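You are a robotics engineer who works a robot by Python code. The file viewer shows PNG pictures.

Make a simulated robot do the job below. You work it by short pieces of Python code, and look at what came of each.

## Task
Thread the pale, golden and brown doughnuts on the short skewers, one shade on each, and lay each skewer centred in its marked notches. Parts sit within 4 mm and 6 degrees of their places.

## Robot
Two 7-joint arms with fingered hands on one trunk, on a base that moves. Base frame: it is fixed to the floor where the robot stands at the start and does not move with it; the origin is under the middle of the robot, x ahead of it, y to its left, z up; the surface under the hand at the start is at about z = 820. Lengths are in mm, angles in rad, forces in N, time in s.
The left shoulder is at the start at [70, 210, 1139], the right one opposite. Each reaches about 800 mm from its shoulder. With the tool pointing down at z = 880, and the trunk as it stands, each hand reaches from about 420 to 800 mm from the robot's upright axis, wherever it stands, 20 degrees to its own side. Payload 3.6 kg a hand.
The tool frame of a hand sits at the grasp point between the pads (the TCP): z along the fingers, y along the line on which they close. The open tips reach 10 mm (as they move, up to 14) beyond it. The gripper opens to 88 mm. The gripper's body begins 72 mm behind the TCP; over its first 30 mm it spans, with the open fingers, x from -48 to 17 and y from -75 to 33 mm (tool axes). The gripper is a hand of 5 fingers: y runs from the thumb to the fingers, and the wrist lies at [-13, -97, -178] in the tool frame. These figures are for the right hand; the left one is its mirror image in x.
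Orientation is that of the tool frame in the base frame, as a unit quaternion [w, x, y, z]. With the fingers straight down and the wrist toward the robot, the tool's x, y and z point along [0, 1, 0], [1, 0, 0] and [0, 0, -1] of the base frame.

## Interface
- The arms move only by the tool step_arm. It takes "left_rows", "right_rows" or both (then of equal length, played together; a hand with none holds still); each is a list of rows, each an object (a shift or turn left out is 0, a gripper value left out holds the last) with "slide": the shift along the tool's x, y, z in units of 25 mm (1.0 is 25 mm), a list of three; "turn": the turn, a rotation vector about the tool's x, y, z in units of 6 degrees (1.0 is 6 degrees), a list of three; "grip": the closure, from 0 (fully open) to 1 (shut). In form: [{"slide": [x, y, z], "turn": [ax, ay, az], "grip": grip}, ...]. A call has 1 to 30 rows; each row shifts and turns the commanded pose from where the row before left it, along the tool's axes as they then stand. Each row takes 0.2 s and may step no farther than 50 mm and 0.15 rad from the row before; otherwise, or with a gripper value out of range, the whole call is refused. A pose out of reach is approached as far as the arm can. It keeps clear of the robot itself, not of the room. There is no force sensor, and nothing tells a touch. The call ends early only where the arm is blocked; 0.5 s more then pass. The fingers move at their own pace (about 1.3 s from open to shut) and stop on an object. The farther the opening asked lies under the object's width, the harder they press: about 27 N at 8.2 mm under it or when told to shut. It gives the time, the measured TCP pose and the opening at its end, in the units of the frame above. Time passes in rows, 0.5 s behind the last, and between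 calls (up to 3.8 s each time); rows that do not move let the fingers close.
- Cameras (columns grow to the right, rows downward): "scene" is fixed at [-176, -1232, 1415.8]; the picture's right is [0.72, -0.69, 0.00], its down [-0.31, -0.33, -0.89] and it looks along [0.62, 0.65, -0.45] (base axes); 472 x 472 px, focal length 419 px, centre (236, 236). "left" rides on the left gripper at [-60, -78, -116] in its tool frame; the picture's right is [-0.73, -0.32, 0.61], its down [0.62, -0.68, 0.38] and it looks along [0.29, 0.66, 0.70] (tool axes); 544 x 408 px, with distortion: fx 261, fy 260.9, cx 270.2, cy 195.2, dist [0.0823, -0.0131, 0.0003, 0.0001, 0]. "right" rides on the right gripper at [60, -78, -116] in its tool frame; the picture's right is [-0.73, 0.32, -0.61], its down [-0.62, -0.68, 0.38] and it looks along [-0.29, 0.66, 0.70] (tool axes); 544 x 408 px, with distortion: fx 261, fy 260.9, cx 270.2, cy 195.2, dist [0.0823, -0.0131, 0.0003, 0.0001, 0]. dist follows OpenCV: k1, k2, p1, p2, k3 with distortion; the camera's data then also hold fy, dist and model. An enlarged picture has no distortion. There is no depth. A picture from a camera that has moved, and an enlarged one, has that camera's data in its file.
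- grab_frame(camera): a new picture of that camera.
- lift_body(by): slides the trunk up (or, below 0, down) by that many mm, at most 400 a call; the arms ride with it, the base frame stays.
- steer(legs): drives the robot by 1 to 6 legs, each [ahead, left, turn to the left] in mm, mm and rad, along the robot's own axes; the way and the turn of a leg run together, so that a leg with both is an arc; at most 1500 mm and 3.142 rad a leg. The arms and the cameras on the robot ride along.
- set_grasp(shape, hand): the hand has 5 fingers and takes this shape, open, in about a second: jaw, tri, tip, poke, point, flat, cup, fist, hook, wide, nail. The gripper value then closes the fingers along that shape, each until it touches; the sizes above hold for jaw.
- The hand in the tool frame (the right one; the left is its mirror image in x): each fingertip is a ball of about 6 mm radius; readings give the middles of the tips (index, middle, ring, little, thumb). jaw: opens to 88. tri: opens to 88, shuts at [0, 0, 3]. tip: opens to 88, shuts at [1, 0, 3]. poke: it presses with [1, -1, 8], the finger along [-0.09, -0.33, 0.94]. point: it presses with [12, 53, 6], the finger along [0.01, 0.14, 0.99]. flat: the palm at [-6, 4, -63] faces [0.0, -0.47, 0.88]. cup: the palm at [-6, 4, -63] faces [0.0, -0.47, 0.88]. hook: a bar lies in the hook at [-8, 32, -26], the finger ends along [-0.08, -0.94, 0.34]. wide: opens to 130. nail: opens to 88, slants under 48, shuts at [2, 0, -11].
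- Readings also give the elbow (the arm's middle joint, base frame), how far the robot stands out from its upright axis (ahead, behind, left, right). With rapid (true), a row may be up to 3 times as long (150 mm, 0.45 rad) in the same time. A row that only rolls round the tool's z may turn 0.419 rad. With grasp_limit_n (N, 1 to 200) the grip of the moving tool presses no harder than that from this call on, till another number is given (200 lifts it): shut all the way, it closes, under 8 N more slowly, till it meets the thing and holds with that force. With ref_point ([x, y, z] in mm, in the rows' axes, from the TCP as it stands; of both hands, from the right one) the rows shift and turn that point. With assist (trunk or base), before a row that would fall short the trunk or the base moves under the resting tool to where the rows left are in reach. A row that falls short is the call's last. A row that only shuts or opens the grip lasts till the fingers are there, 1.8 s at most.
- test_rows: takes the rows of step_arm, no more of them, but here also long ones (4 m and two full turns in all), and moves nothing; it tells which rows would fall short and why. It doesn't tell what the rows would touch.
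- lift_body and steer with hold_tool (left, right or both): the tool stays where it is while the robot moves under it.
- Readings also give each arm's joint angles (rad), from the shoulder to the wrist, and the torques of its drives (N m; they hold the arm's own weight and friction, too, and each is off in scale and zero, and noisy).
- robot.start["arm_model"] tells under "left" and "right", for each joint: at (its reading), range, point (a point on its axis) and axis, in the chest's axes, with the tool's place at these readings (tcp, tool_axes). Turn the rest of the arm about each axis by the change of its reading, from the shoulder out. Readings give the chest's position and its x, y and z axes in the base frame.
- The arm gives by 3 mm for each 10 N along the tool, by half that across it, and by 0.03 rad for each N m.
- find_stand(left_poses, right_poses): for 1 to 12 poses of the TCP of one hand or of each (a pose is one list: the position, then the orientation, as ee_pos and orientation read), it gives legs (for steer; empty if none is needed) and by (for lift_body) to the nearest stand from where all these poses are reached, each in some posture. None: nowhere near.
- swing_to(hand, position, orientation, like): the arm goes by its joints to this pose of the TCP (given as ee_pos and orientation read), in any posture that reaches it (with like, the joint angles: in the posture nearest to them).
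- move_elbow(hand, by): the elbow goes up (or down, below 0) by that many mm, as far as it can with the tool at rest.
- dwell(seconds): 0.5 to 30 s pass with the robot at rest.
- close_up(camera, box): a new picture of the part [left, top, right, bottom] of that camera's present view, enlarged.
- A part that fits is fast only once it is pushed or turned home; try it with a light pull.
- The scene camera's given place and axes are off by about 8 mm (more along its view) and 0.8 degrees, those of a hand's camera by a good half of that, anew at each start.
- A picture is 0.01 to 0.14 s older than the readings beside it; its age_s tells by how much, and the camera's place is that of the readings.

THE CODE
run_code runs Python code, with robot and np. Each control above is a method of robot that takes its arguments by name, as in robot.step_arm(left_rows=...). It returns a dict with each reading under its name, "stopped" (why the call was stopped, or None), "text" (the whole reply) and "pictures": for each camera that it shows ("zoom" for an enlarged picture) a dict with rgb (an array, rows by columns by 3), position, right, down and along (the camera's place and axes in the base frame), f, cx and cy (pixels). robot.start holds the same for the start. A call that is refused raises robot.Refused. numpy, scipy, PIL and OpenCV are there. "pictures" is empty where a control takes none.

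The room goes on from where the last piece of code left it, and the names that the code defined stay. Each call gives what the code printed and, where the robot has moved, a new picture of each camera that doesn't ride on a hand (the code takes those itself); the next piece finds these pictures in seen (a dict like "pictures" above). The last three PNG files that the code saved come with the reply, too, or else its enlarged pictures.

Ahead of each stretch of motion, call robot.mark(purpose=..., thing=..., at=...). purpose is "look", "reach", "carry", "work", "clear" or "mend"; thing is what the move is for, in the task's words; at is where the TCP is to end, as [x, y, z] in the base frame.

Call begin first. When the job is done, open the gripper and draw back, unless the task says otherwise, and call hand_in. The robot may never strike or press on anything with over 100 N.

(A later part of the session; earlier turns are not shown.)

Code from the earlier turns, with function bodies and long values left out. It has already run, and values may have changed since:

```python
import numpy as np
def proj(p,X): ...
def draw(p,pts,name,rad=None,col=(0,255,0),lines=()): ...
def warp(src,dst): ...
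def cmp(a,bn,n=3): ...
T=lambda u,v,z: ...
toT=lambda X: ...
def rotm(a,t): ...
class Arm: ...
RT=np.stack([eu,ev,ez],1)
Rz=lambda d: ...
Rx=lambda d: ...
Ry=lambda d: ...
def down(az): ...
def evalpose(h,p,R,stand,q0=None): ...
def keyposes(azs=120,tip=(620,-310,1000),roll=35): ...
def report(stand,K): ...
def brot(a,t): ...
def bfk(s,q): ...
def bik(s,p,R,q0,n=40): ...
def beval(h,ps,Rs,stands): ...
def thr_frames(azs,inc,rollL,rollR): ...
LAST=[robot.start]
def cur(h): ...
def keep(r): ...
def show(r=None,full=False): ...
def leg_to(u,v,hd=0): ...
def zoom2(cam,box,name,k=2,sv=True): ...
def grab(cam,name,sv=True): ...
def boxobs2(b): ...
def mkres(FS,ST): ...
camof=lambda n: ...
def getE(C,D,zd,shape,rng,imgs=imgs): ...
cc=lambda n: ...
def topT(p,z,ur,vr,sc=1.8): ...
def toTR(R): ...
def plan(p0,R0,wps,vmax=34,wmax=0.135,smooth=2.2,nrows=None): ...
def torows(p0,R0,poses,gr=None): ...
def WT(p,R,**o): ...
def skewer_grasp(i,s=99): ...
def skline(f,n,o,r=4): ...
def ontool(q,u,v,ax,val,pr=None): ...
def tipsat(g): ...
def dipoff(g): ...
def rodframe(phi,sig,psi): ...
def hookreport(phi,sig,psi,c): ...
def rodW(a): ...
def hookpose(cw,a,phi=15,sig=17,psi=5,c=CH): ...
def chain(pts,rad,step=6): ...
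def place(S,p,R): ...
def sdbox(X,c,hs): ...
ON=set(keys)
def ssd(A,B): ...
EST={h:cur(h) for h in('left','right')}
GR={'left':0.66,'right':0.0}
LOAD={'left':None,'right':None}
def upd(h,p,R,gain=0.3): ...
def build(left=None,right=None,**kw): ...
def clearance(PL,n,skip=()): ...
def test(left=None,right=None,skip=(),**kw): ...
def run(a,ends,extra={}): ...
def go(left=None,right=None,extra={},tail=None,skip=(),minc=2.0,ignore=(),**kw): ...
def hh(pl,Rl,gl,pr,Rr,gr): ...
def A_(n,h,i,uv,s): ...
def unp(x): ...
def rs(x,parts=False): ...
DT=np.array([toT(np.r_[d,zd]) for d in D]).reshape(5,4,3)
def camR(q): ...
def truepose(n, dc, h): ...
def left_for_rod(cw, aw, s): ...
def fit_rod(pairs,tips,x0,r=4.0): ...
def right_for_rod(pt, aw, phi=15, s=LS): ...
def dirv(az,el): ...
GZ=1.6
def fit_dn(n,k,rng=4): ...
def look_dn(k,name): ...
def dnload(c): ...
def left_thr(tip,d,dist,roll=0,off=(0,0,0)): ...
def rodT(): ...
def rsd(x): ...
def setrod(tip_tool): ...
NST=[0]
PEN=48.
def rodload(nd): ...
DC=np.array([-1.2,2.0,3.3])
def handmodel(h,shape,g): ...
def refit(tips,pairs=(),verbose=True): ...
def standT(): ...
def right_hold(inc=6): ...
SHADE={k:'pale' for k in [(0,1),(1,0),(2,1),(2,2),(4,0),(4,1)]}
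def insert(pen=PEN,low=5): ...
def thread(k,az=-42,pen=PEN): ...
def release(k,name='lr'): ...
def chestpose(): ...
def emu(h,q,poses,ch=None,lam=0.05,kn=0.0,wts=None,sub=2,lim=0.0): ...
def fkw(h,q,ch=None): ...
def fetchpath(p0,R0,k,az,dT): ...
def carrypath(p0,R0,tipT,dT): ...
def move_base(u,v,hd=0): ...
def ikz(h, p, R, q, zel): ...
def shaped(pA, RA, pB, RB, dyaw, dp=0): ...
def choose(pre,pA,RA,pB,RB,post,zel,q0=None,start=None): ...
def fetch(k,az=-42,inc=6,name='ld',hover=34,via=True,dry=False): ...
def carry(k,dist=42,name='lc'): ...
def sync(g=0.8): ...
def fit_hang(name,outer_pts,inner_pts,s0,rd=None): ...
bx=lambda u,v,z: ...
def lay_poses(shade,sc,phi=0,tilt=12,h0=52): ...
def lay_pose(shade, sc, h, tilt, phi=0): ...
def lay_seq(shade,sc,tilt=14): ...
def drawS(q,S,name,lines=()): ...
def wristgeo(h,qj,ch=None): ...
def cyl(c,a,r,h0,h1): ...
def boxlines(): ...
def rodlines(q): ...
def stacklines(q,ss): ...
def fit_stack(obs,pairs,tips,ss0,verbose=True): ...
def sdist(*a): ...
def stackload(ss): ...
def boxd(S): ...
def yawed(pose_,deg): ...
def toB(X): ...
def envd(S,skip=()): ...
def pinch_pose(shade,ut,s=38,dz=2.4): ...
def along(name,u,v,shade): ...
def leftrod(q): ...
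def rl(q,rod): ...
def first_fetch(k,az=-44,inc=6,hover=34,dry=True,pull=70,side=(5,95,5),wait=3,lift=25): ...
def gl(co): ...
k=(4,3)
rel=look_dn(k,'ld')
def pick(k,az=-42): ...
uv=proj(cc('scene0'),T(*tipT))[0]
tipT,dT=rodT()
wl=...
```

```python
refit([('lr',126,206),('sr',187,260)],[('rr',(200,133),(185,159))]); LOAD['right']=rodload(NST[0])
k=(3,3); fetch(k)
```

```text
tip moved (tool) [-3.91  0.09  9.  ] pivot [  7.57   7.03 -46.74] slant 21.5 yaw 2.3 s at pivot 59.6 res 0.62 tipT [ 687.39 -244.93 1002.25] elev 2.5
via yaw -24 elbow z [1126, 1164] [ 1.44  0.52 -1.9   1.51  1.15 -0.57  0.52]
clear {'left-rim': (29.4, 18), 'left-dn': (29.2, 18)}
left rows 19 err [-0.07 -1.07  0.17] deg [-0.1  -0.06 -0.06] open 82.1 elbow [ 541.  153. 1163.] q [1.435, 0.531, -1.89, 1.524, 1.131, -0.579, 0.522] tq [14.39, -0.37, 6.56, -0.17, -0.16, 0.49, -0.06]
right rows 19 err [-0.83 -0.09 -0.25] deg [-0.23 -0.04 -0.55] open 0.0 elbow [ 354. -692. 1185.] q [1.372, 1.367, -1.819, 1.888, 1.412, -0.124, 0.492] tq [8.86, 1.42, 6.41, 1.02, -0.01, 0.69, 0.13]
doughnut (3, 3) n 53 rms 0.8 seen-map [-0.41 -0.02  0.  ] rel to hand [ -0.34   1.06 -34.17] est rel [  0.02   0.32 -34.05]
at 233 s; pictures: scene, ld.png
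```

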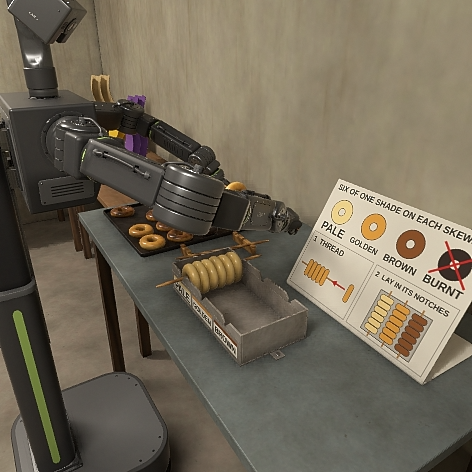

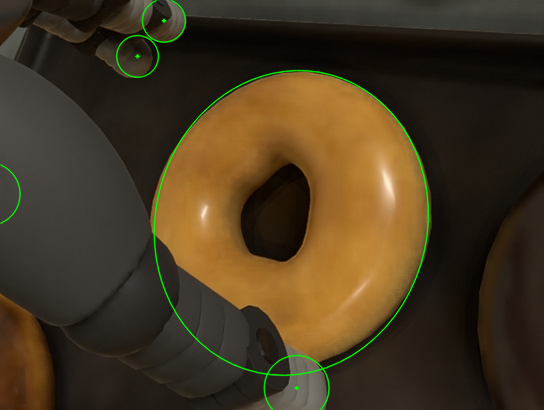

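```python
thread(k)
```

```text
clear {'left-table': (7.3, 4), 'left-rim': (5.8, 4), 'left-tray': (4.9, 4), 'left-dn': (17.5, 4)}
left rows 7 err [-1.34  0.08  0.77] deg [-0.1  -0.06 -0.06] open 70.4 elbow [ 542.  148. 1143.] q [1.365, 0.504, -1.894, 1.456, 1.091, -0.532, 0.515] tq [15.14, 0.49, 6.11, 0.36, -0.07, 0.35, -0.04]
tips [[-8.0, 44.3, 3.1], [6.2, 43.9, 3.4], [0.3, -40.6, 2.1]] width 84.7
in hand [0.02 3.39 2.38] 40 0.5
via yaw -24 elbow z [1098, 1071] [ 0.9   0.84 -1.45  2.12  2.56  0.49 -0.02]
clear {'left-table': (8.6, 0), 'left-rim': (10.0, 0), 'left-tray': (6.2, 0), 'left-dn': (19.3, 0), 'leftL-table': (1.9, 0), 'leftL-rim': (9.3, 0), 'leftL-tray': (-0.5, 0), 'leftL-dn': (14.4, 0)}
left rows 21 err [ 0.87  0.8  -0.6 ] deg [ 0.03  0.01 -0.13] open 68.9 elbow [ 447.  231. 1068.] q [0.899, 0.841, -1.445, 2.126, 2.573, 0.494, -0.03] tq [10.69, 1.62, 5.63, 3.04, -0.38, 0.14, -0.11]
clear {'l-skewer': (13.3, 9), 'loads': (5.0, 9)}
left rows 10 err [-0.01 -0.98  0.  ] deg [ 0.17 -0.08 -0.13] open 68.7 elbow [ 490.  158. 1042.] q [0.932, 0.541, -1.501, 1.95, 2.618, 0.614, -0.105] tq [11.11, -0.52, 6.08, 3.0, -0.52, -0.07, -0.05]
at 245 s; pictures: scene, lc.png, li.png, rc.png
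```

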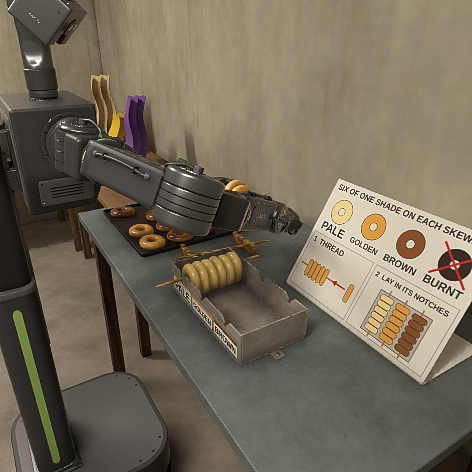

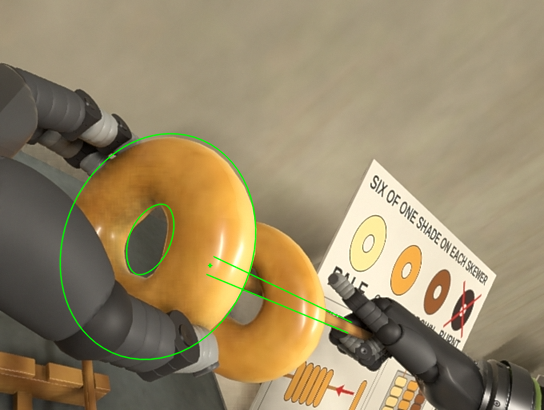

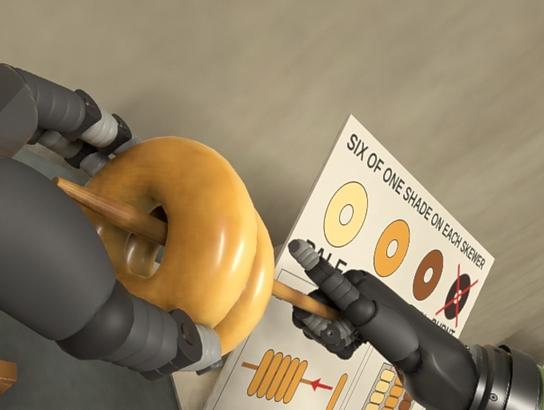

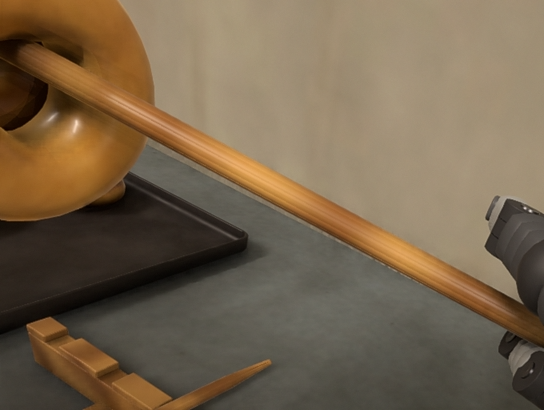

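```python
release(k)
```

```text
left rows 7 err [ 1.56 -1.16 -0.14] deg [ 0.16  0.01 -0.15] open 86.5 elbow [ 457.  217. 1062.] q [0.902, 0.773, -1.461, 2.086, 2.58, 0.522, -0.049] tq [9.92, 1.95, 5.99, 3.12, -0.46, -0.04, -0.04]
[[7.3, -1.1, -53.7], [-9.2, -3.4, -58.4], [-23.3, -4.9, -62.8], [-37.5, -3.3, -60.5], [32.9, 44.8, -36.2]]
at 248 s; pictures: scene, lr.png, rr.png, sr.png
```

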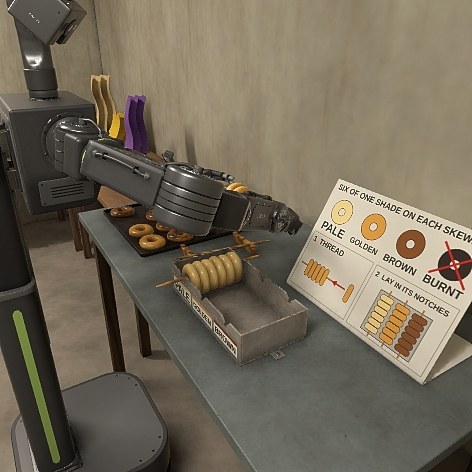

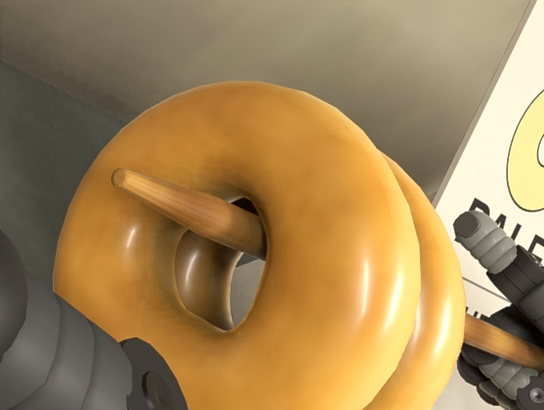

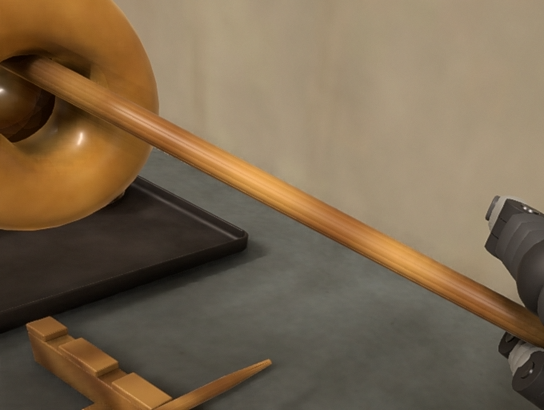

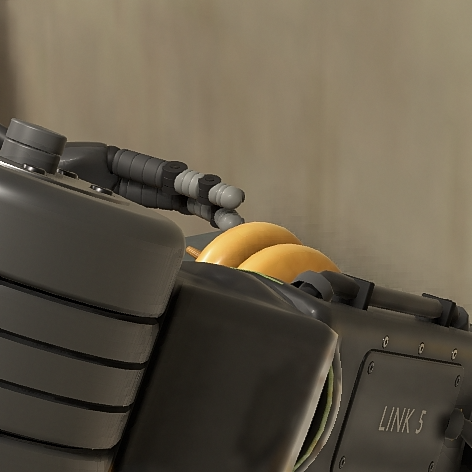

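```python
refit([('lr',118,177),('sr',186,248)]); LOAD['right']=rodload(NST[0])
k=(3,1); fetch(k)
```

```text
tip moved (tool) [-0.83  2.63  6.14] pivot [  8.55   7.83 -47.16] slant 23.1 yaw 2.7 s at pivot 58.7 res 0.53 tipT [ 684.76 -243.69 1012.83] elev 4.5
via yaw -16 elbow z [1136, 1166] [ 1.41  0.94 -1.84  1.51  1.65 -0.53 -0.24]
clear {'left-dn': (28.3, 17)}
left rows 18 err [-1.78 -0.01 -1.43] deg [-0.35 -0.07 -0.17] open 86.5 elbow [ 461.  254. 1151.] q [1.293, 0.955, -1.686, 1.508, 1.59, -0.583, -0.251] tq [12.55, 1.92, 6.45, 0.6, 0.04, 0.46, -0.04]
right rows 18 err [ 0.21  1.79 -0.84] deg [0.23 0.12 0.22] open 0.0 elbow [ 350. -693. 1179.] q [1.251, 1.365, -1.695, 1.852, 1.932, -0.133, -0.037] tq [8.89, 2.97, 6.49, 0.93, 0.03, 0.66, 0.16]
doughnut (3, 1) n 52 rms 0.88 seen-map [-0.99  0.8   0.  ] rel to hand [  0.78   0.81 -32.57] est rel [  0.53   0.   -33.57]
at 252 s; pictures: scene, ld.png
```

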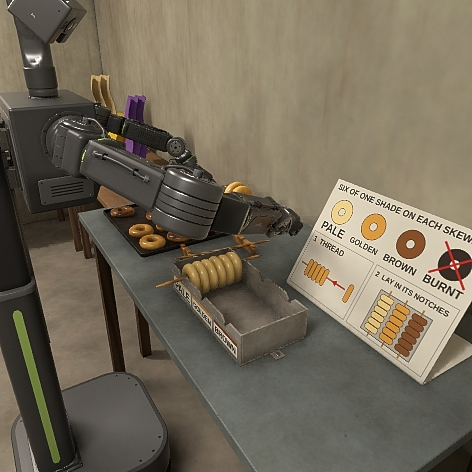

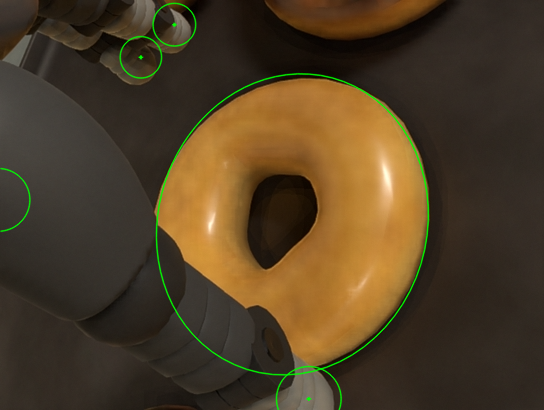

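```python
thread(k)
```

```text
clear {'left-table': (7.3, 4), 'left-tray': (4.9, 4), 'left-dn': (16.7, 4)}
left rows 7 err [-1.07  0.96 -1.13] deg [-0.35 -0.07 -0.17] open 71.7 elbow [ 464.  249. 1137.] q [1.223, 0.916, -1.679, 1.438, 1.604, -0.531, -0.305] tq [12.92, 2.27, 6.41, 0.63, 0.13, 0.47, -0.04]
tips [[-7.6, 40.5, 2.9], [7.6, 40.9, 3.4], [-0.7, -44.0, 2.9]] width 84.7
in hand [0.26 0.38 0.47] 36 0.74
via yaw -8 elbow z [1107, 1085] [ 0.99  0.84 -1.55  2.12  2.52  0.53  0.07]
clear {'left-table': (8.0, 0), 'left-tray': (5.6, 0), 'left-dn': (18.4, 0), 'leftL-table': (1.3, 0), 'leftL-tray': (-1.1, 0), 'leftL-dn': (11.6, 0)}
left rows 20 err [0.04 0.54 0.44] deg [0.26 0.2  0.28] open 70.8 elbow [ 456.  234. 1088.] q [1.021, 0.846, -1.578, 2.128, 2.52, 0.55, 0.089] tq [10.98, 1.26, 5.67, 2.2, -0.35, 0.21, -0.13]
clear {'l-skewer': (13.4, 9), 'loads': (5.0, 9)}
left rows 10 err [ 2.33 -0.04 -0.14] deg [0.19 0.25 0.23] open 70.8 elbow [ 507.  154. 1064.] q [1.031, 0.538, -1.609, 1.944, 2.588, 0.668, 0.009] tq [11.44, -0.62, 6.4, 2.44, -0.57, -0.03, -0.06]
at 262 s; pictures: scene, lc.png, li.png, rc.png
```

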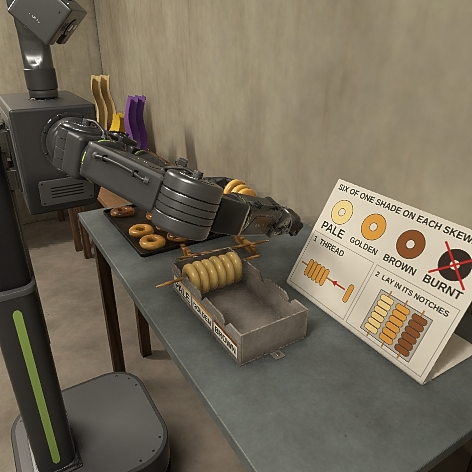

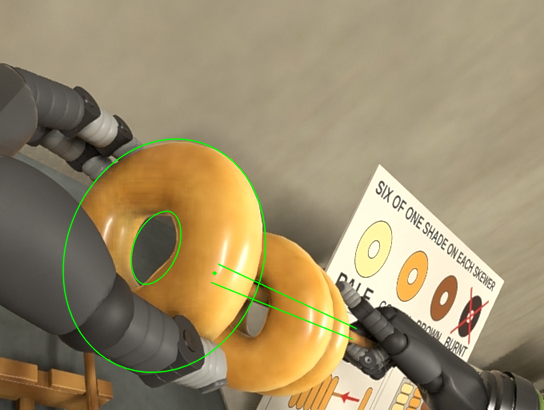

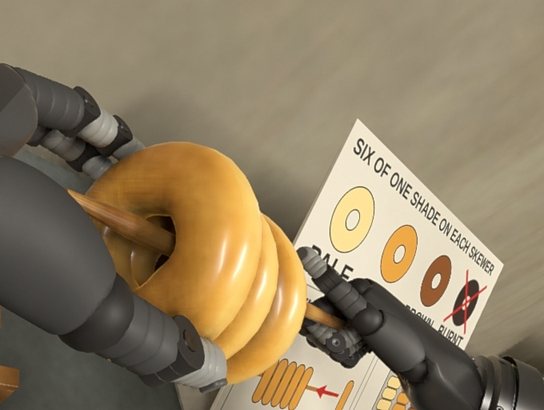

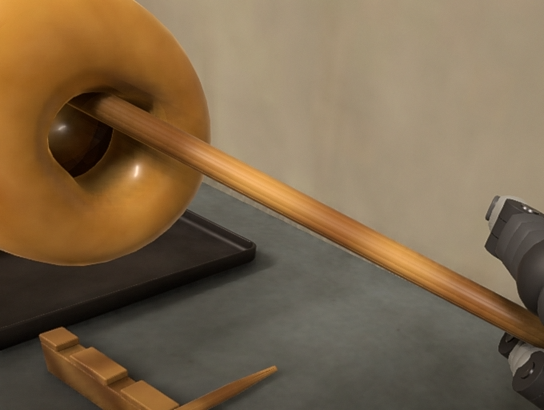

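```python
release(k)
```

```text
left rows 7 err [-0.04 -0.29 -0.42] deg [-0.2  -0.27 -0.26] open 86.6 elbow [ 467.  221. 1077.] q [0.995, 0.778, -1.567, 2.079, 2.505, 0.557, 0.075] tq [10.37, 1.7, 6.03, 2.63, -0.46, 0.08, -0.05]
[[7.5, -0.7, -54.8], [-9.0, -2.4, -57.5], [-22.6, -5.1, -63.4], [-37.1, -2.9, -61.4], [32.9, 44.8, -36.2]]
at 265 s; pictures: scene, lr.png, rr.png, sr.png
```

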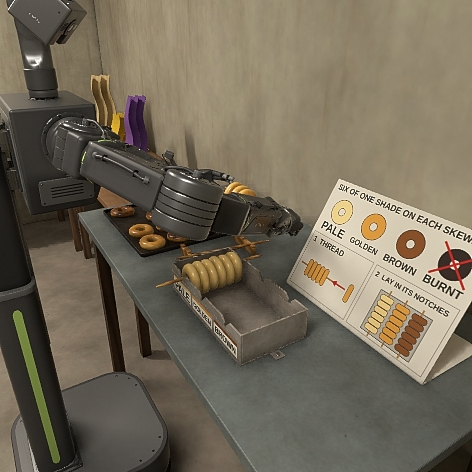

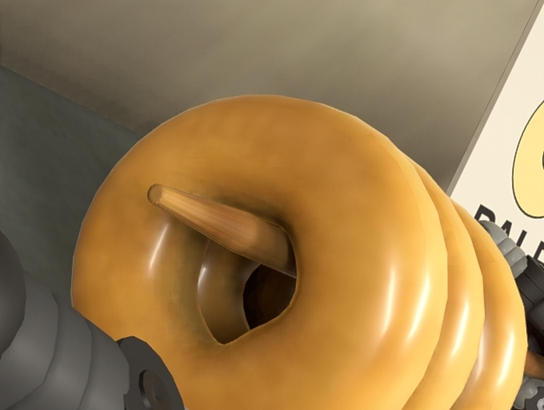

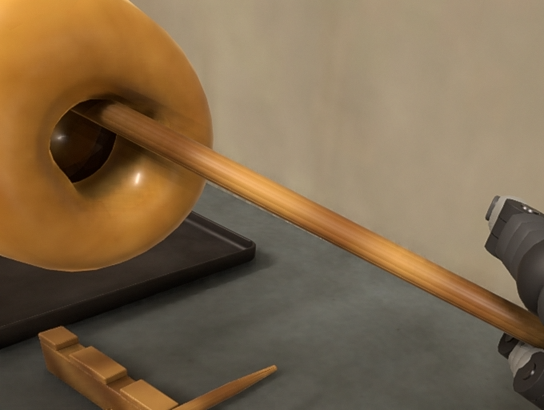

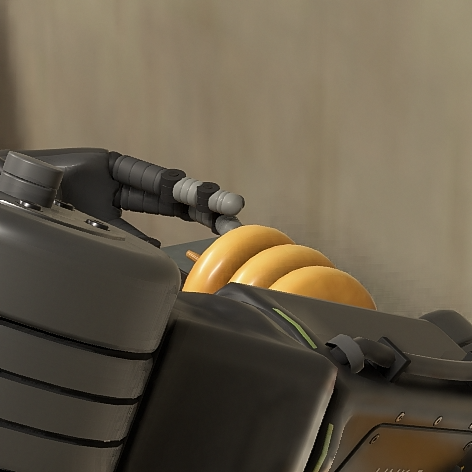

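```python
refit([('lr',155,193),('sr',187,253)]); LOAD['right']=rodload(NST[0])
k=(2,0); fetch(k)
```

```text
tip moved (tool) [-3.86 -0.78  2.49] pivot [  7.15   7.76 -47.78] slant 24.0 yaw 2.6 s at pivot 59.7 res 0.82 tipT [ 681.15 -248.18 1013.96] elev 5.2
via yaw -8 elbow z [1158, 1169] [ 1.2   1.33 -1.64  1.75  1.7  -0.56 -0.48]
clear {'left-dn': (23.8, 17)}
left rows 18 err [ 0.76  0.41 -0.13] deg [-0.16  0.04 -0.06] open 86.6 elbow [ 357.  314. 1164.] q [1.103, 1.333, -1.536, 1.754, 1.684, -0.572, -0.483] tq [8.61, 4.38, 6.33, 0.74, 0.09, 0.43, -0.01]
right rows 18 err [ 0.37  0.29 -0.47] deg [-0.32  0.15  0.01] open 0.0 elbow [ 352. -691. 1179.] q [1.262, 1.363, -1.705, 1.857, 1.918, -0.133, -0.012] tq [8.57, 2.94, 6.85, 1.08, 0.15, 0.72, 0.19]
doughnut (2, 0) n 52 rms 0.77 seen-map [-1.21 -1.54  0.  ] rel to hand [ -1.96  -1.94 -33.87] est rel [ -0.23  -0.12 -33.96]
at 269 s; pictures: scene, ld.png
```

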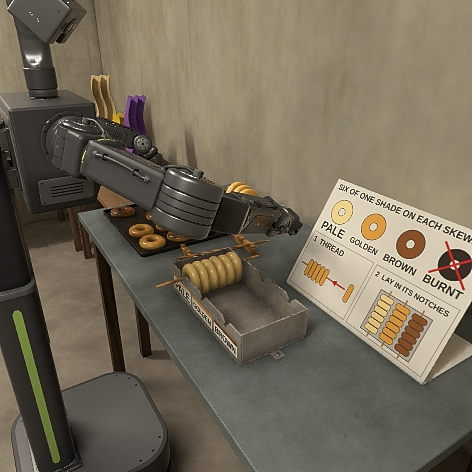

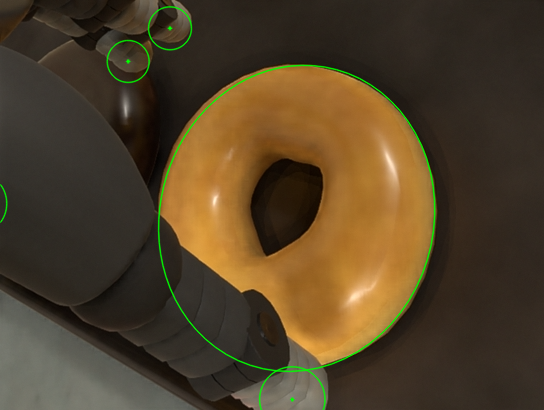

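```python
thread(k)
```

```text
clear {'left-table': (7.3, 4), 'left-rim': (8.1, 4), 'left-tray': (4.9, 4), 'left-dn': (10.2, 4)}
left rows 7 err [-1.08 -1.02 -0.23] deg [-0.16  0.04 -0.06] open 74.4 elbow [ 367.  310. 1152.] q [1.038, 1.288, -1.55, 1.696, 1.693, -0.501, -0.527] tq [8.86, 4.49, 6.18, 0.56, 0.14, 0.39, -0.03]
tips [[-6.9, 45.2, 3.0], [6.9, 37.2, 2.3], [0.1, -47.7, 1.8]] width 88.9
in hand [ 0.1  -6.29  1.36] 37 0.74
via yaw -8 elbow z [1086, 1060] [ 0.83  0.82 -1.36  2.1   2.62  0.46 -0.11]
clear {'left-table': (8.2, 0), 'left-rim': (12.5, 0), 'left-tray': (5.8, 0), 'left-dn': (12.8, 0), 'leftL-table': (1.6, 0), 'leftL-rim': (5.6, 0), 'leftL-tray': (-0.8, 0), 'leftL-dn': (16.4, 0)}
left rows 20 err [-1.81 -2.38  0.8 ] deg [ 0.17 -0.27 -0.02] open 73.6 elbow [ 451.  231. 1071.] q [0.923, 0.833, -1.463, 2.114, 2.569, 0.499, -0.014] tq [10.77, 2.35, 5.95, 2.81, -0.39, 0.02, -0.08]
clear {'l-skewer': (13.7, 9), 'loads': (5.0, 9)}
left rows 10 err [ 0.6  -0.65 -1.73] deg [-0.19  0.08 -0.17] open 73.6 elbow [ 492.  153. 1045.] q [0.942, 0.536, -1.506, 1.923, 2.602, 0.604, -0.073] tq [11.23, 0.32, 5.94, 3.27, -0.5, 0.0, -0.08]
at 279 s; pictures: scene, lc.png, li.png, rc.png
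```

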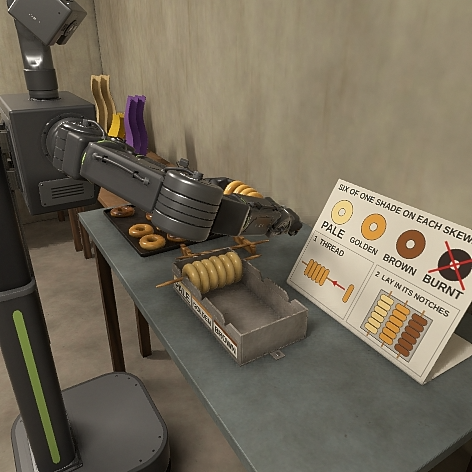

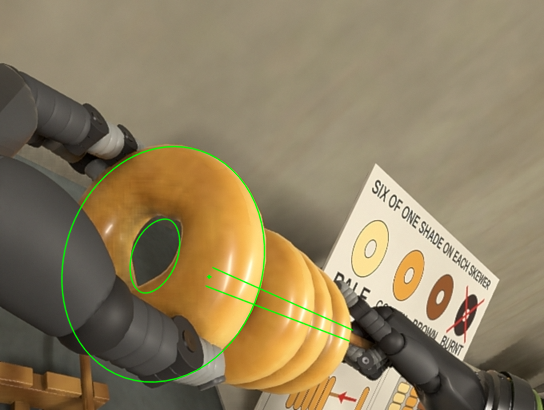

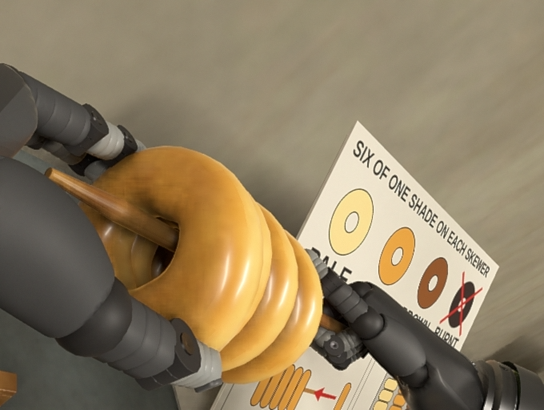

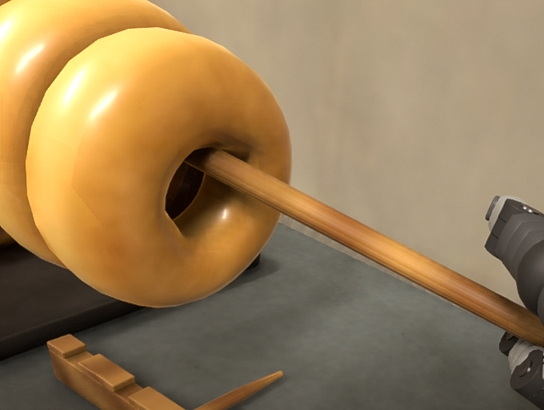

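```python
def release(k,name='lr'):
    tipT,dT=rodT(); robot.mark(purpose='clear',thing=SHADE[k]+' doughnut',at=T(*left_thr(tipT,dT,24)[0]).tolist())
    LOAD['left']=None; GR['left']=0.14; NST[0]+=1; LOAD['right']=rodload(NST[0])
    p0,R0=EST['left']; sd=R0[:,1]*DC[1]*(abs(DC[1])>2.5)
    a,W,PL,n=build(left=[(p0+sd+RT@dT*1,R0,dict(v=6)),(p0+sd+RT@dT*20,R0,dict(v=12)),(p0+sd+RT@dT*72,R0,dict(v=26))])
    a['left_rows']=[{'grip':0.0}]+a['left_rows']
    run(a,{'left':W['left'][-1][:2]})
    zoom2('left',[260,200,400,305],name,k=1); zoom2('right',[0,0,300,240],'rr',k=1)
    uv=proj(cc('scene0'),T(*tipT))[0]; zoom2('scene',[uv[0]-30,uv[1]-40,uv[0]+50,uv[1]+40],'sr',k=1); print(LAST[0]['right_fingertips'])
release(k)
```

```text
left rows 8 err [ 0.21 -0.07 -0.53] deg [-0.15  0.17  0.  ] open 87.1 elbow [ 458.  216. 1062.] q [0.909, 0.775, -1.47, 2.084, 2.564, 0.527, -0.024] tq [10.08, 1.98, 6.11, 3.05, -0.46, -0.04, -0.03]
[[7.0, 0.1, -55.2], [-9.2, -2.0, -57.8], [-23.3, -3.8, -63.1], [-36.9, -3.7, -63.3], [32.9, 44.8, -36.2]]
at 282 s; pictures: scene, lr.png, rr.png, sr.png
```

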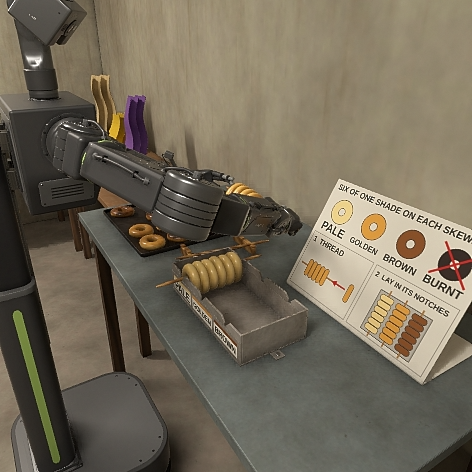

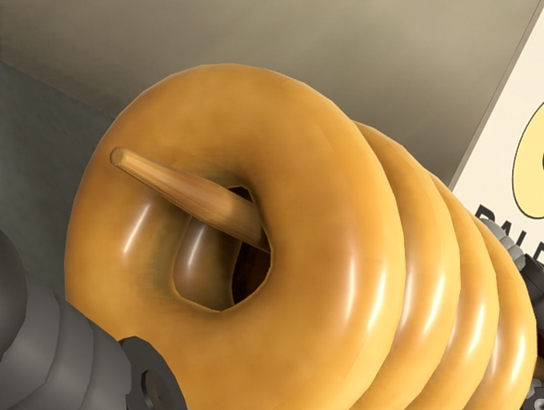

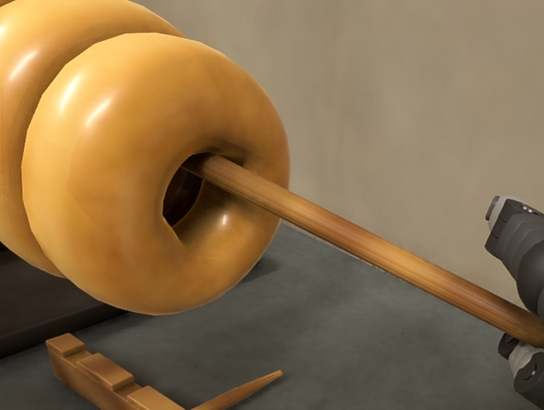

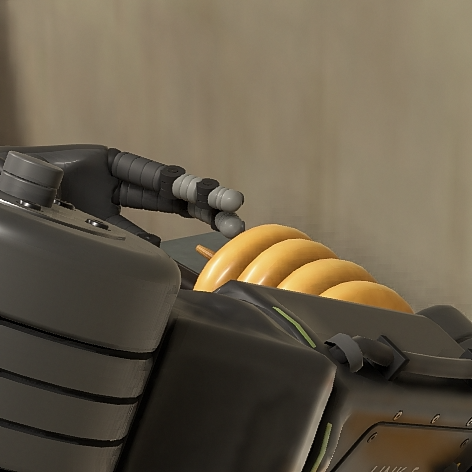

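```python
refit([('lr',117,156),('sr',197,248)]); LOAD['right']=rodload(NST[0])
def drive_clear(u,v):
    st=standT(); d=T(u-st[0],v-st[1],0); out={}
    for t in np.linspace(0,1,21):
        for h in('left','right'):
            p,R=EST[h]; S=place(handmodel(h,LAST[0][h+'_shape'],GR[h]),p+t*d,R)
            if LOAD[h] is not None: S=np.vstack([S,place(LOAD[h],p+t*d,R)])
            for kk,vv in envd(S).items(): out[h+'-'+kk]=min(out.get(h+'-'+kk,1e9),vv)
    print({k_:round(v_) for k_,v_ in out.items() if v_<60}); return min(out.values())
assert drive_clear(5,-290)>25
k=(0,2)
robot.mark(purpose='reach',thing='golden doughnut',at=T(*DT[k]).tolist())
move_base(5,-290); sync()
fetch(k)
```

```text
tip moved (tool) [-2.91  7.54  8.09] pivot [  8.39   7.83 -47.21] slant 26.1 yaw 4.6 s at pivot 59.9 res 0.39 tipT [ 690.07 -243.39 1011.68] elev 4.5
{'right-box': 55, 'right-sign': 36, 'right-stack_pale': 38}
leg [-189.97725079113624, -100.45953191599, 0.0]
left after drive [ 1.17  2.9  -1.27]
right after drive [ 1.25  2.62 -1.23]
stand [   2.25 -291.51    0.  ] -0.13318415433886255 None
via yaw -16 elbow z [1150, 1172] [ 1.38  1.18 -1.86  1.9   1.29 -0.51  0.08]
clear {'left-rim': (29.7, 17), 'left-dn': (25.3, 17)}
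left rows 18 err [-1.38  0.38  0.17] deg [-0.21  0.14  0.19] open 87.1 elbow [ 206.  198. 1164.] q [1.283, 1.196, -1.74, 1.902, 1.279, -0.553, 0.063] tq [9.24, 1.85, 6.33, 0.57, -0.07, 0.54, -0.04]
right rows 18 err [-0.58 -0.64  0.5 ] deg [-0.39 -0.05 -0.21] open 0.0 elbow [ 151. -794. 1163.] q [1.054, 1.37, -1.468, 1.833, 2.243, -0.185, -0.375] tq [8.65, 5.27, 7.09, 1.32, 0.33, 0.5, 0.2]
doughnut (0, 2) n 51 rms 0.98 seen-map [-1.45 -1.77  0.  ] rel to hand [ -0.07  -2.15 -34.17] est rel [  0.41  -0.11 -34.05]
at 289 s; pictures: scene, ld.png
```

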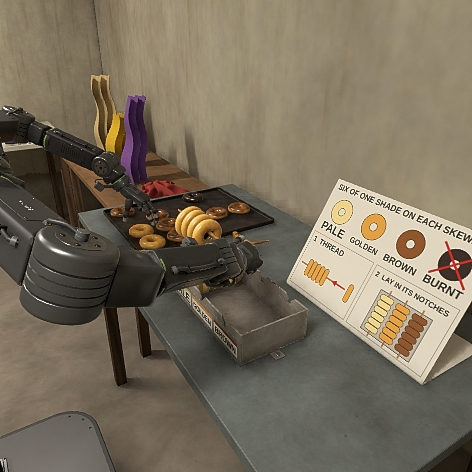

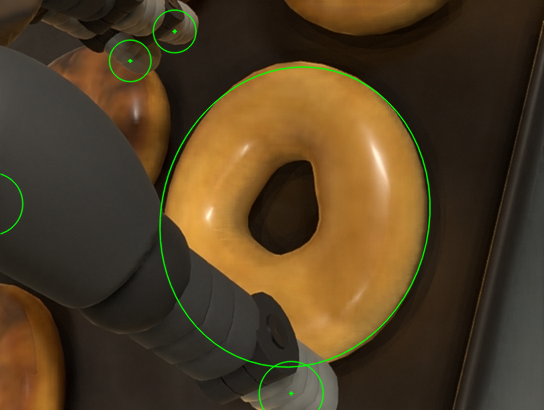

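```python
def tipcheck(name='sr'):
    tipT,dT=rodT(); uv=proj(cc('scene0'),T(*tipT))[0]; zoom2('scene',[uv[0]-30,uv[1]-40,uv[0]+50,uv[1]+40],name,k=1,sv=False); q=cc(name); draw(q,[T(*tipT)],name); print('tip px',proj(q,T(*tipT)))
tipcheck()
```

```text
tip px [[185.36 242.02]]
at 289 s; pictures: sr.png
```

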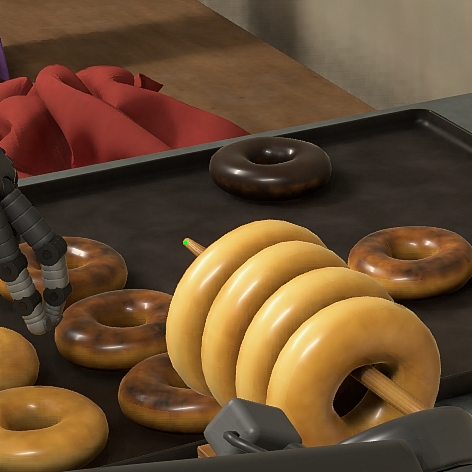

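```python
thread(k)
```

```text
clear {'left-table': (7.3, 4), 'left-rim': (6.0, 4), 'left-tray': (4.9, 4), 'left-dn': (12.3, 4)}
left rows 7 err [-1.47 -1.99  0.97] deg [-0.21  0.14  0.19] open 75.4 elbow [ 214.  188. 1150.] q [1.215, 1.15, -1.752, 1.838, 1.227, -0.483, 0.075] tq [10.27, 3.12, 5.85, 1.12, 0.04, 0.49, -0.06]
tips [[-7.0, 41.7, 4.1], [7.9, 42.3, 3.6], [-1.7, -40.1, 3.0]] width 82.1
in hand [0.74 0.73 2.57] 43 0.81
via yaw -8 elbow z [1110, 1091] [ 1.05  0.83 -1.61  2.12  2.5   0.56  0.12]
clear {'left-table': (8.6, 0), 'left-rim': (10.2, 0), 'left-tray': (6.2, 0), 'left-dn': (15.1, 0), 'leftL-table': (1.9, 0), 'leftL-rim': (10.6, 0), 'leftL-tray': (-0.5, 0), 'leftL-dn': (12.9, 0)}
left rows 20 err [-1.89 -2.99 -0.4 ] deg [ 0.17 -0.14 -0.17] open 75.0 elbow [ 273.  128. 1089.] q [1.03, 0.834, -1.597, 2.128, 2.494, 0.56, 0.108] tq [10.99, 1.26, 5.7, 2.3, -0.37, 0.25, -0.1]
clear {'l-skewer': (13.3, 9), 'loads': (5.0, 9)}
left rows 10 err [-0.24  0.3   1.02] deg [ 0.19 -0.25 -0.18] open 74.4 elbow [ 312.   53. 1065.] q [1.04, 0.536, -1.621, 1.943, 2.567, 0.668, 0.03] tq [12.25, -0.73, 6.06, 2.79, -0.5, 0.04, -0.08]
at 298 s; pictures: scene, lc.png, li.png, rc.png
```

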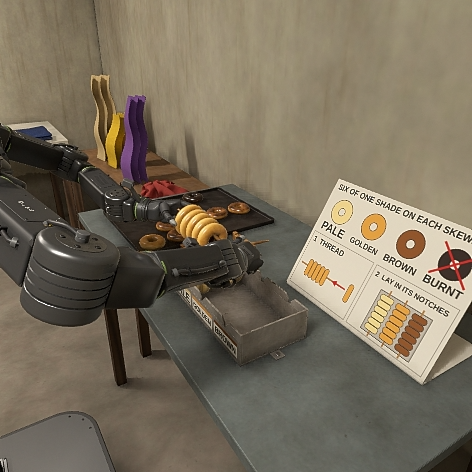

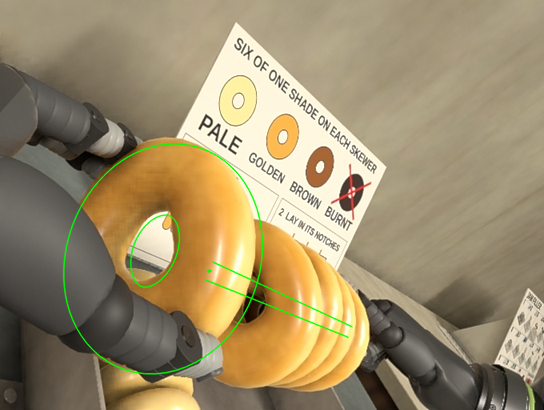

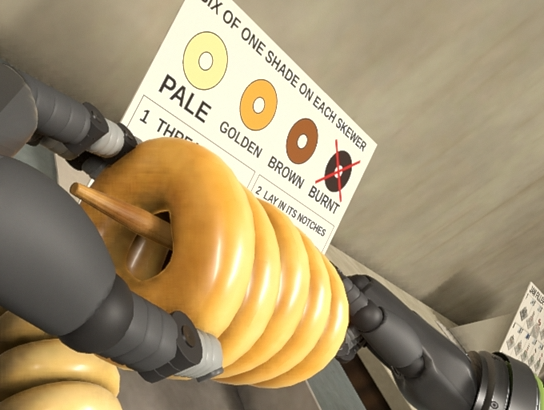

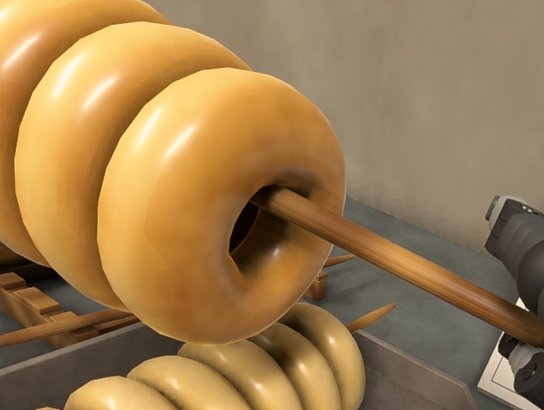

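```python
release(k)
```

```text
left rows 7 err [ 0.79 -2.05 -1.16] deg [0.07 0.16 0.  ] open 81.8 elbow [ 278.  115. 1080.] q [1.016, 0.771, -1.59, 2.084, 2.512, 0.576, 0.086] tq [10.31, 1.72, 6.06, 2.4, -0.48, 0.08, -0.04]
[[6.4, -1.3, -55.0], [-9.2, -2.0, -57.8], [-23.3, -3.8, -63.1], [-36.2, -3.9, -63.7], [32.9, 44.8, -36.2]]
at 307 s; pictures: scene, lr.png, rr.png, sr.png
```

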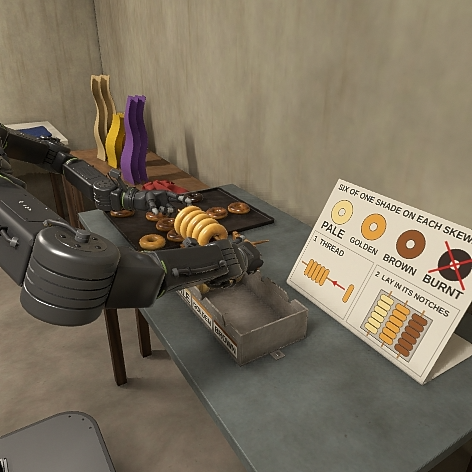

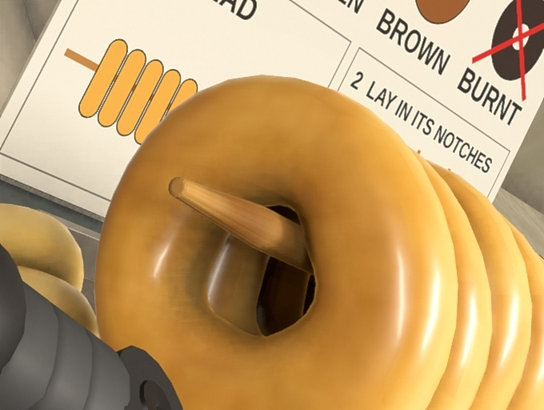

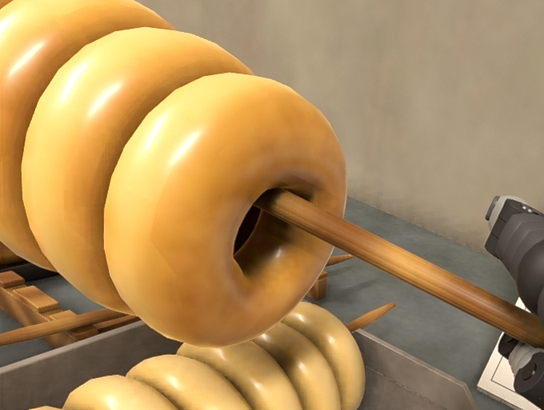

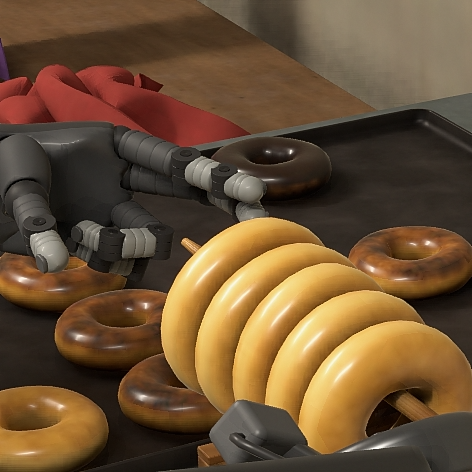

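```python
refit([('lr',176,186),('sr',183,241)]); LOAD['right']=rodload(NST[0])
k=(0,3); fetch(k)
print(LAST[0]['left_fingertips'])
```

```text
tip moved (tool) [ 0.78 -0.01 -0.06] pivot [  8.22   7.82 -47.3 ] slant 26.0 yaw 4.6 s at pivot 59.0 res 0.38 tipT [ 487.44 -347.62 1018.12] elev 6.0
via yaw -24 elbow z [1124, 1149] [ 1.29  0.98 -1.76  1.96  0.95 -0.65  0.51]
clear {'left-rim': (29.2, 18), 'left-dn': (25.2, 18)}
left rows 19 err [-0.03 -0.39 -1.43] deg [-0.2  -0.12  0.05] open 81.9 elbow [ 255.  163. 1137.] q [1.22, 0.986, -1.663, 1.958, 0.953, -0.684, 0.461] tq [10.63, 1.4, 6.18, 1.06, -0.15, 0.51, 0.0]
right rows 19 err [ 0.22 -0.23  1.5 ] deg [ 0.2  -0.01  0.41] open 0.0 elbow [ 155. -794. 1162.] q [1.026, 1.368, -1.433, 1.822, 2.285, -0.204, -0.419] tq [8.3, 5.54, 7.26, 1.21, 0.39, 0.45, 0.21]
doughnut (0, 3) n 53 rms 0.92 seen-map [-0.3  -3.14  0.  ] rel to hand [ -0.27  -2.74 -32.57] est rel [  0.01   0.12 -33.57]
[[-7.3, 47.7, 3.6], [8.2, 50.1, 4.0], [21.3, -6.2, -45.3], [29.6, -7.0, -51.8], [-0.5, -49.4, 0.7]]
at 312 s; pictures: scene, ld.png
```

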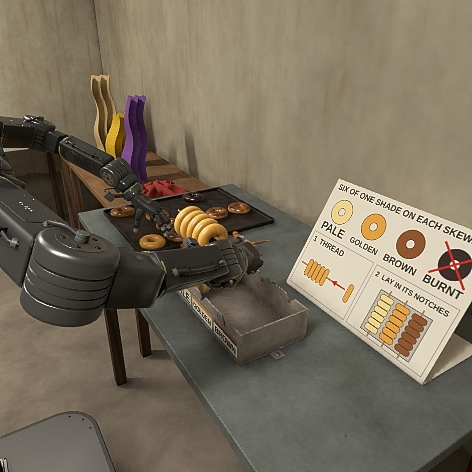

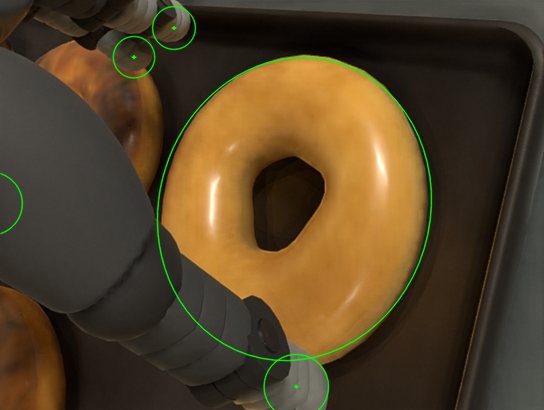

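```python
thread(k)
```

```text
clear {'left-table': (7.3, 4), 'left-rim': (5.2, 4), 'left-tray': (4.9, 4), 'left-dn': (12.2, 4)}
left rows 7 err [-1.06 -1.74  0.67] deg [-0.2  -0.12  0.05] open 77.4 elbow [ 256.  158. 1123.] q [1.15, 0.953, -1.669, 1.902, 0.878, -0.637, 0.485] tq [11.08, 1.92, 5.9, 1.17, -0.03, 0.37, -0.09]
tips [[-7.1, 42.5, 5.5], [7.7, 40.9, 2.6], [0.1, -41.3, 2.9]] width 83.0
in hand [1.2  0.05 2.27] 41 1.07
via yaw -24 elbow z [1097, 1072] [ 0.92  0.84 -1.46  2.13  2.59  0.52 -0.03]
clear {'left-table': (8.6, 0), 'left-rim': (8.9, 0), 'left-tray': (6.2, 0), 'left-dn': (14.8, 0), 'leftL-table': (1.9, 0), 'leftL-rim': (10.4, 0), 'leftL-tray': (-0.5, 0), 'leftL-dn': (13.5, 0)}
left rows 21 err [ 0.66 -1.41  2.26] deg [-0.24  0.17  0.17] open 77.3 elbow [ 261.  134. 1079.] q [0.958, 0.834, -1.506, 2.133, 2.569, 0.538, 0.009] tq [10.82, 1.42, 5.69, 2.55, -0.35, 0.15, -0.1]
clear {'l-skewer': (13.3, 9), 'loads': (5.0, 9)}
left rows 10 err [-0.6  -0.7  -1.84] deg [ 0.32 -0.01 -0.02] open 77.3 elbow [ 304.   54. 1051.] q [0.976, 0.534, -1.55, 1.948, 2.613, 0.651, -0.068] tq [12.09, -0.78, 6.07, 2.85, -0.45, -0.03, -0.11]
at 322 s; pictures: scene, lc.png, li.png, rc.png
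```

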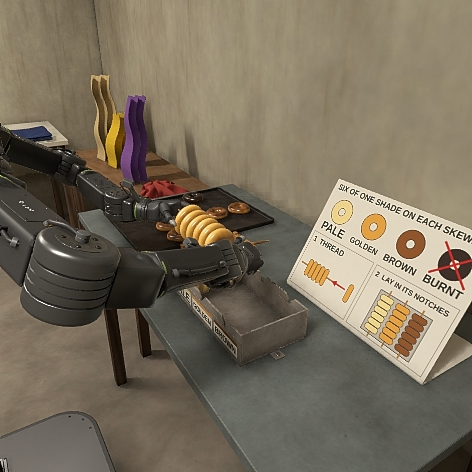

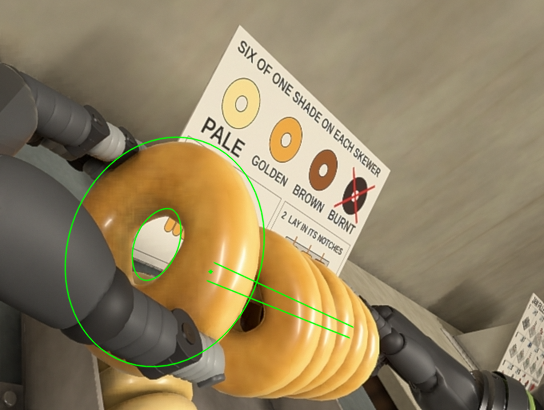

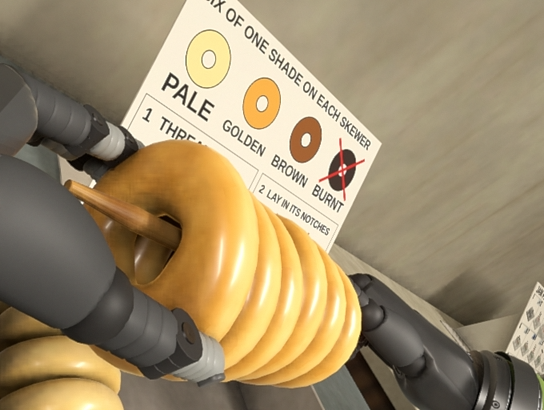

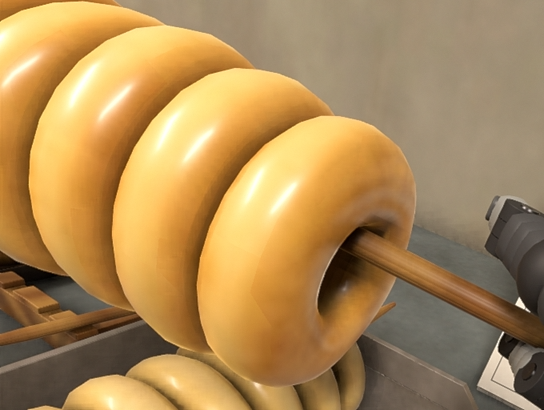

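```python
release(k)
zoom2('right',[0,0,330,247],'rB',k=2)
tipT,dT=rodT(); uv=proj(cc('scene0'),T(*tipT))[0]; zoom2('scene',[uv[0]-15,uv[1]-25,uv[0]+75,uv[1]+65],'sB',k=2); zoom2('left',[250,190,450,340],'lB',k=2)
```

```text
left rows 7 err [-0.89 -1.22 -1.18] deg [ 0.22 -0.01 -0.01] open 87.3 elbow [ 272.  116. 1069.] q [0.949, 0.768, -1.513, 2.091, 2.569, 0.559, -0.016] tq [10.15, 1.85, 6.08, 2.91, -0.48, -0.04, -0.02]
[[6.4, -1.3, -55.0], [-9.2, -2.0, -57.8], [-23.3, -3.8, -63.1], [-36.2, -3.9, -63.7], [32.9, 44.8, -36.2]]
at 325 s; pictures: scene, rB.png, sB.png, lB.png
```

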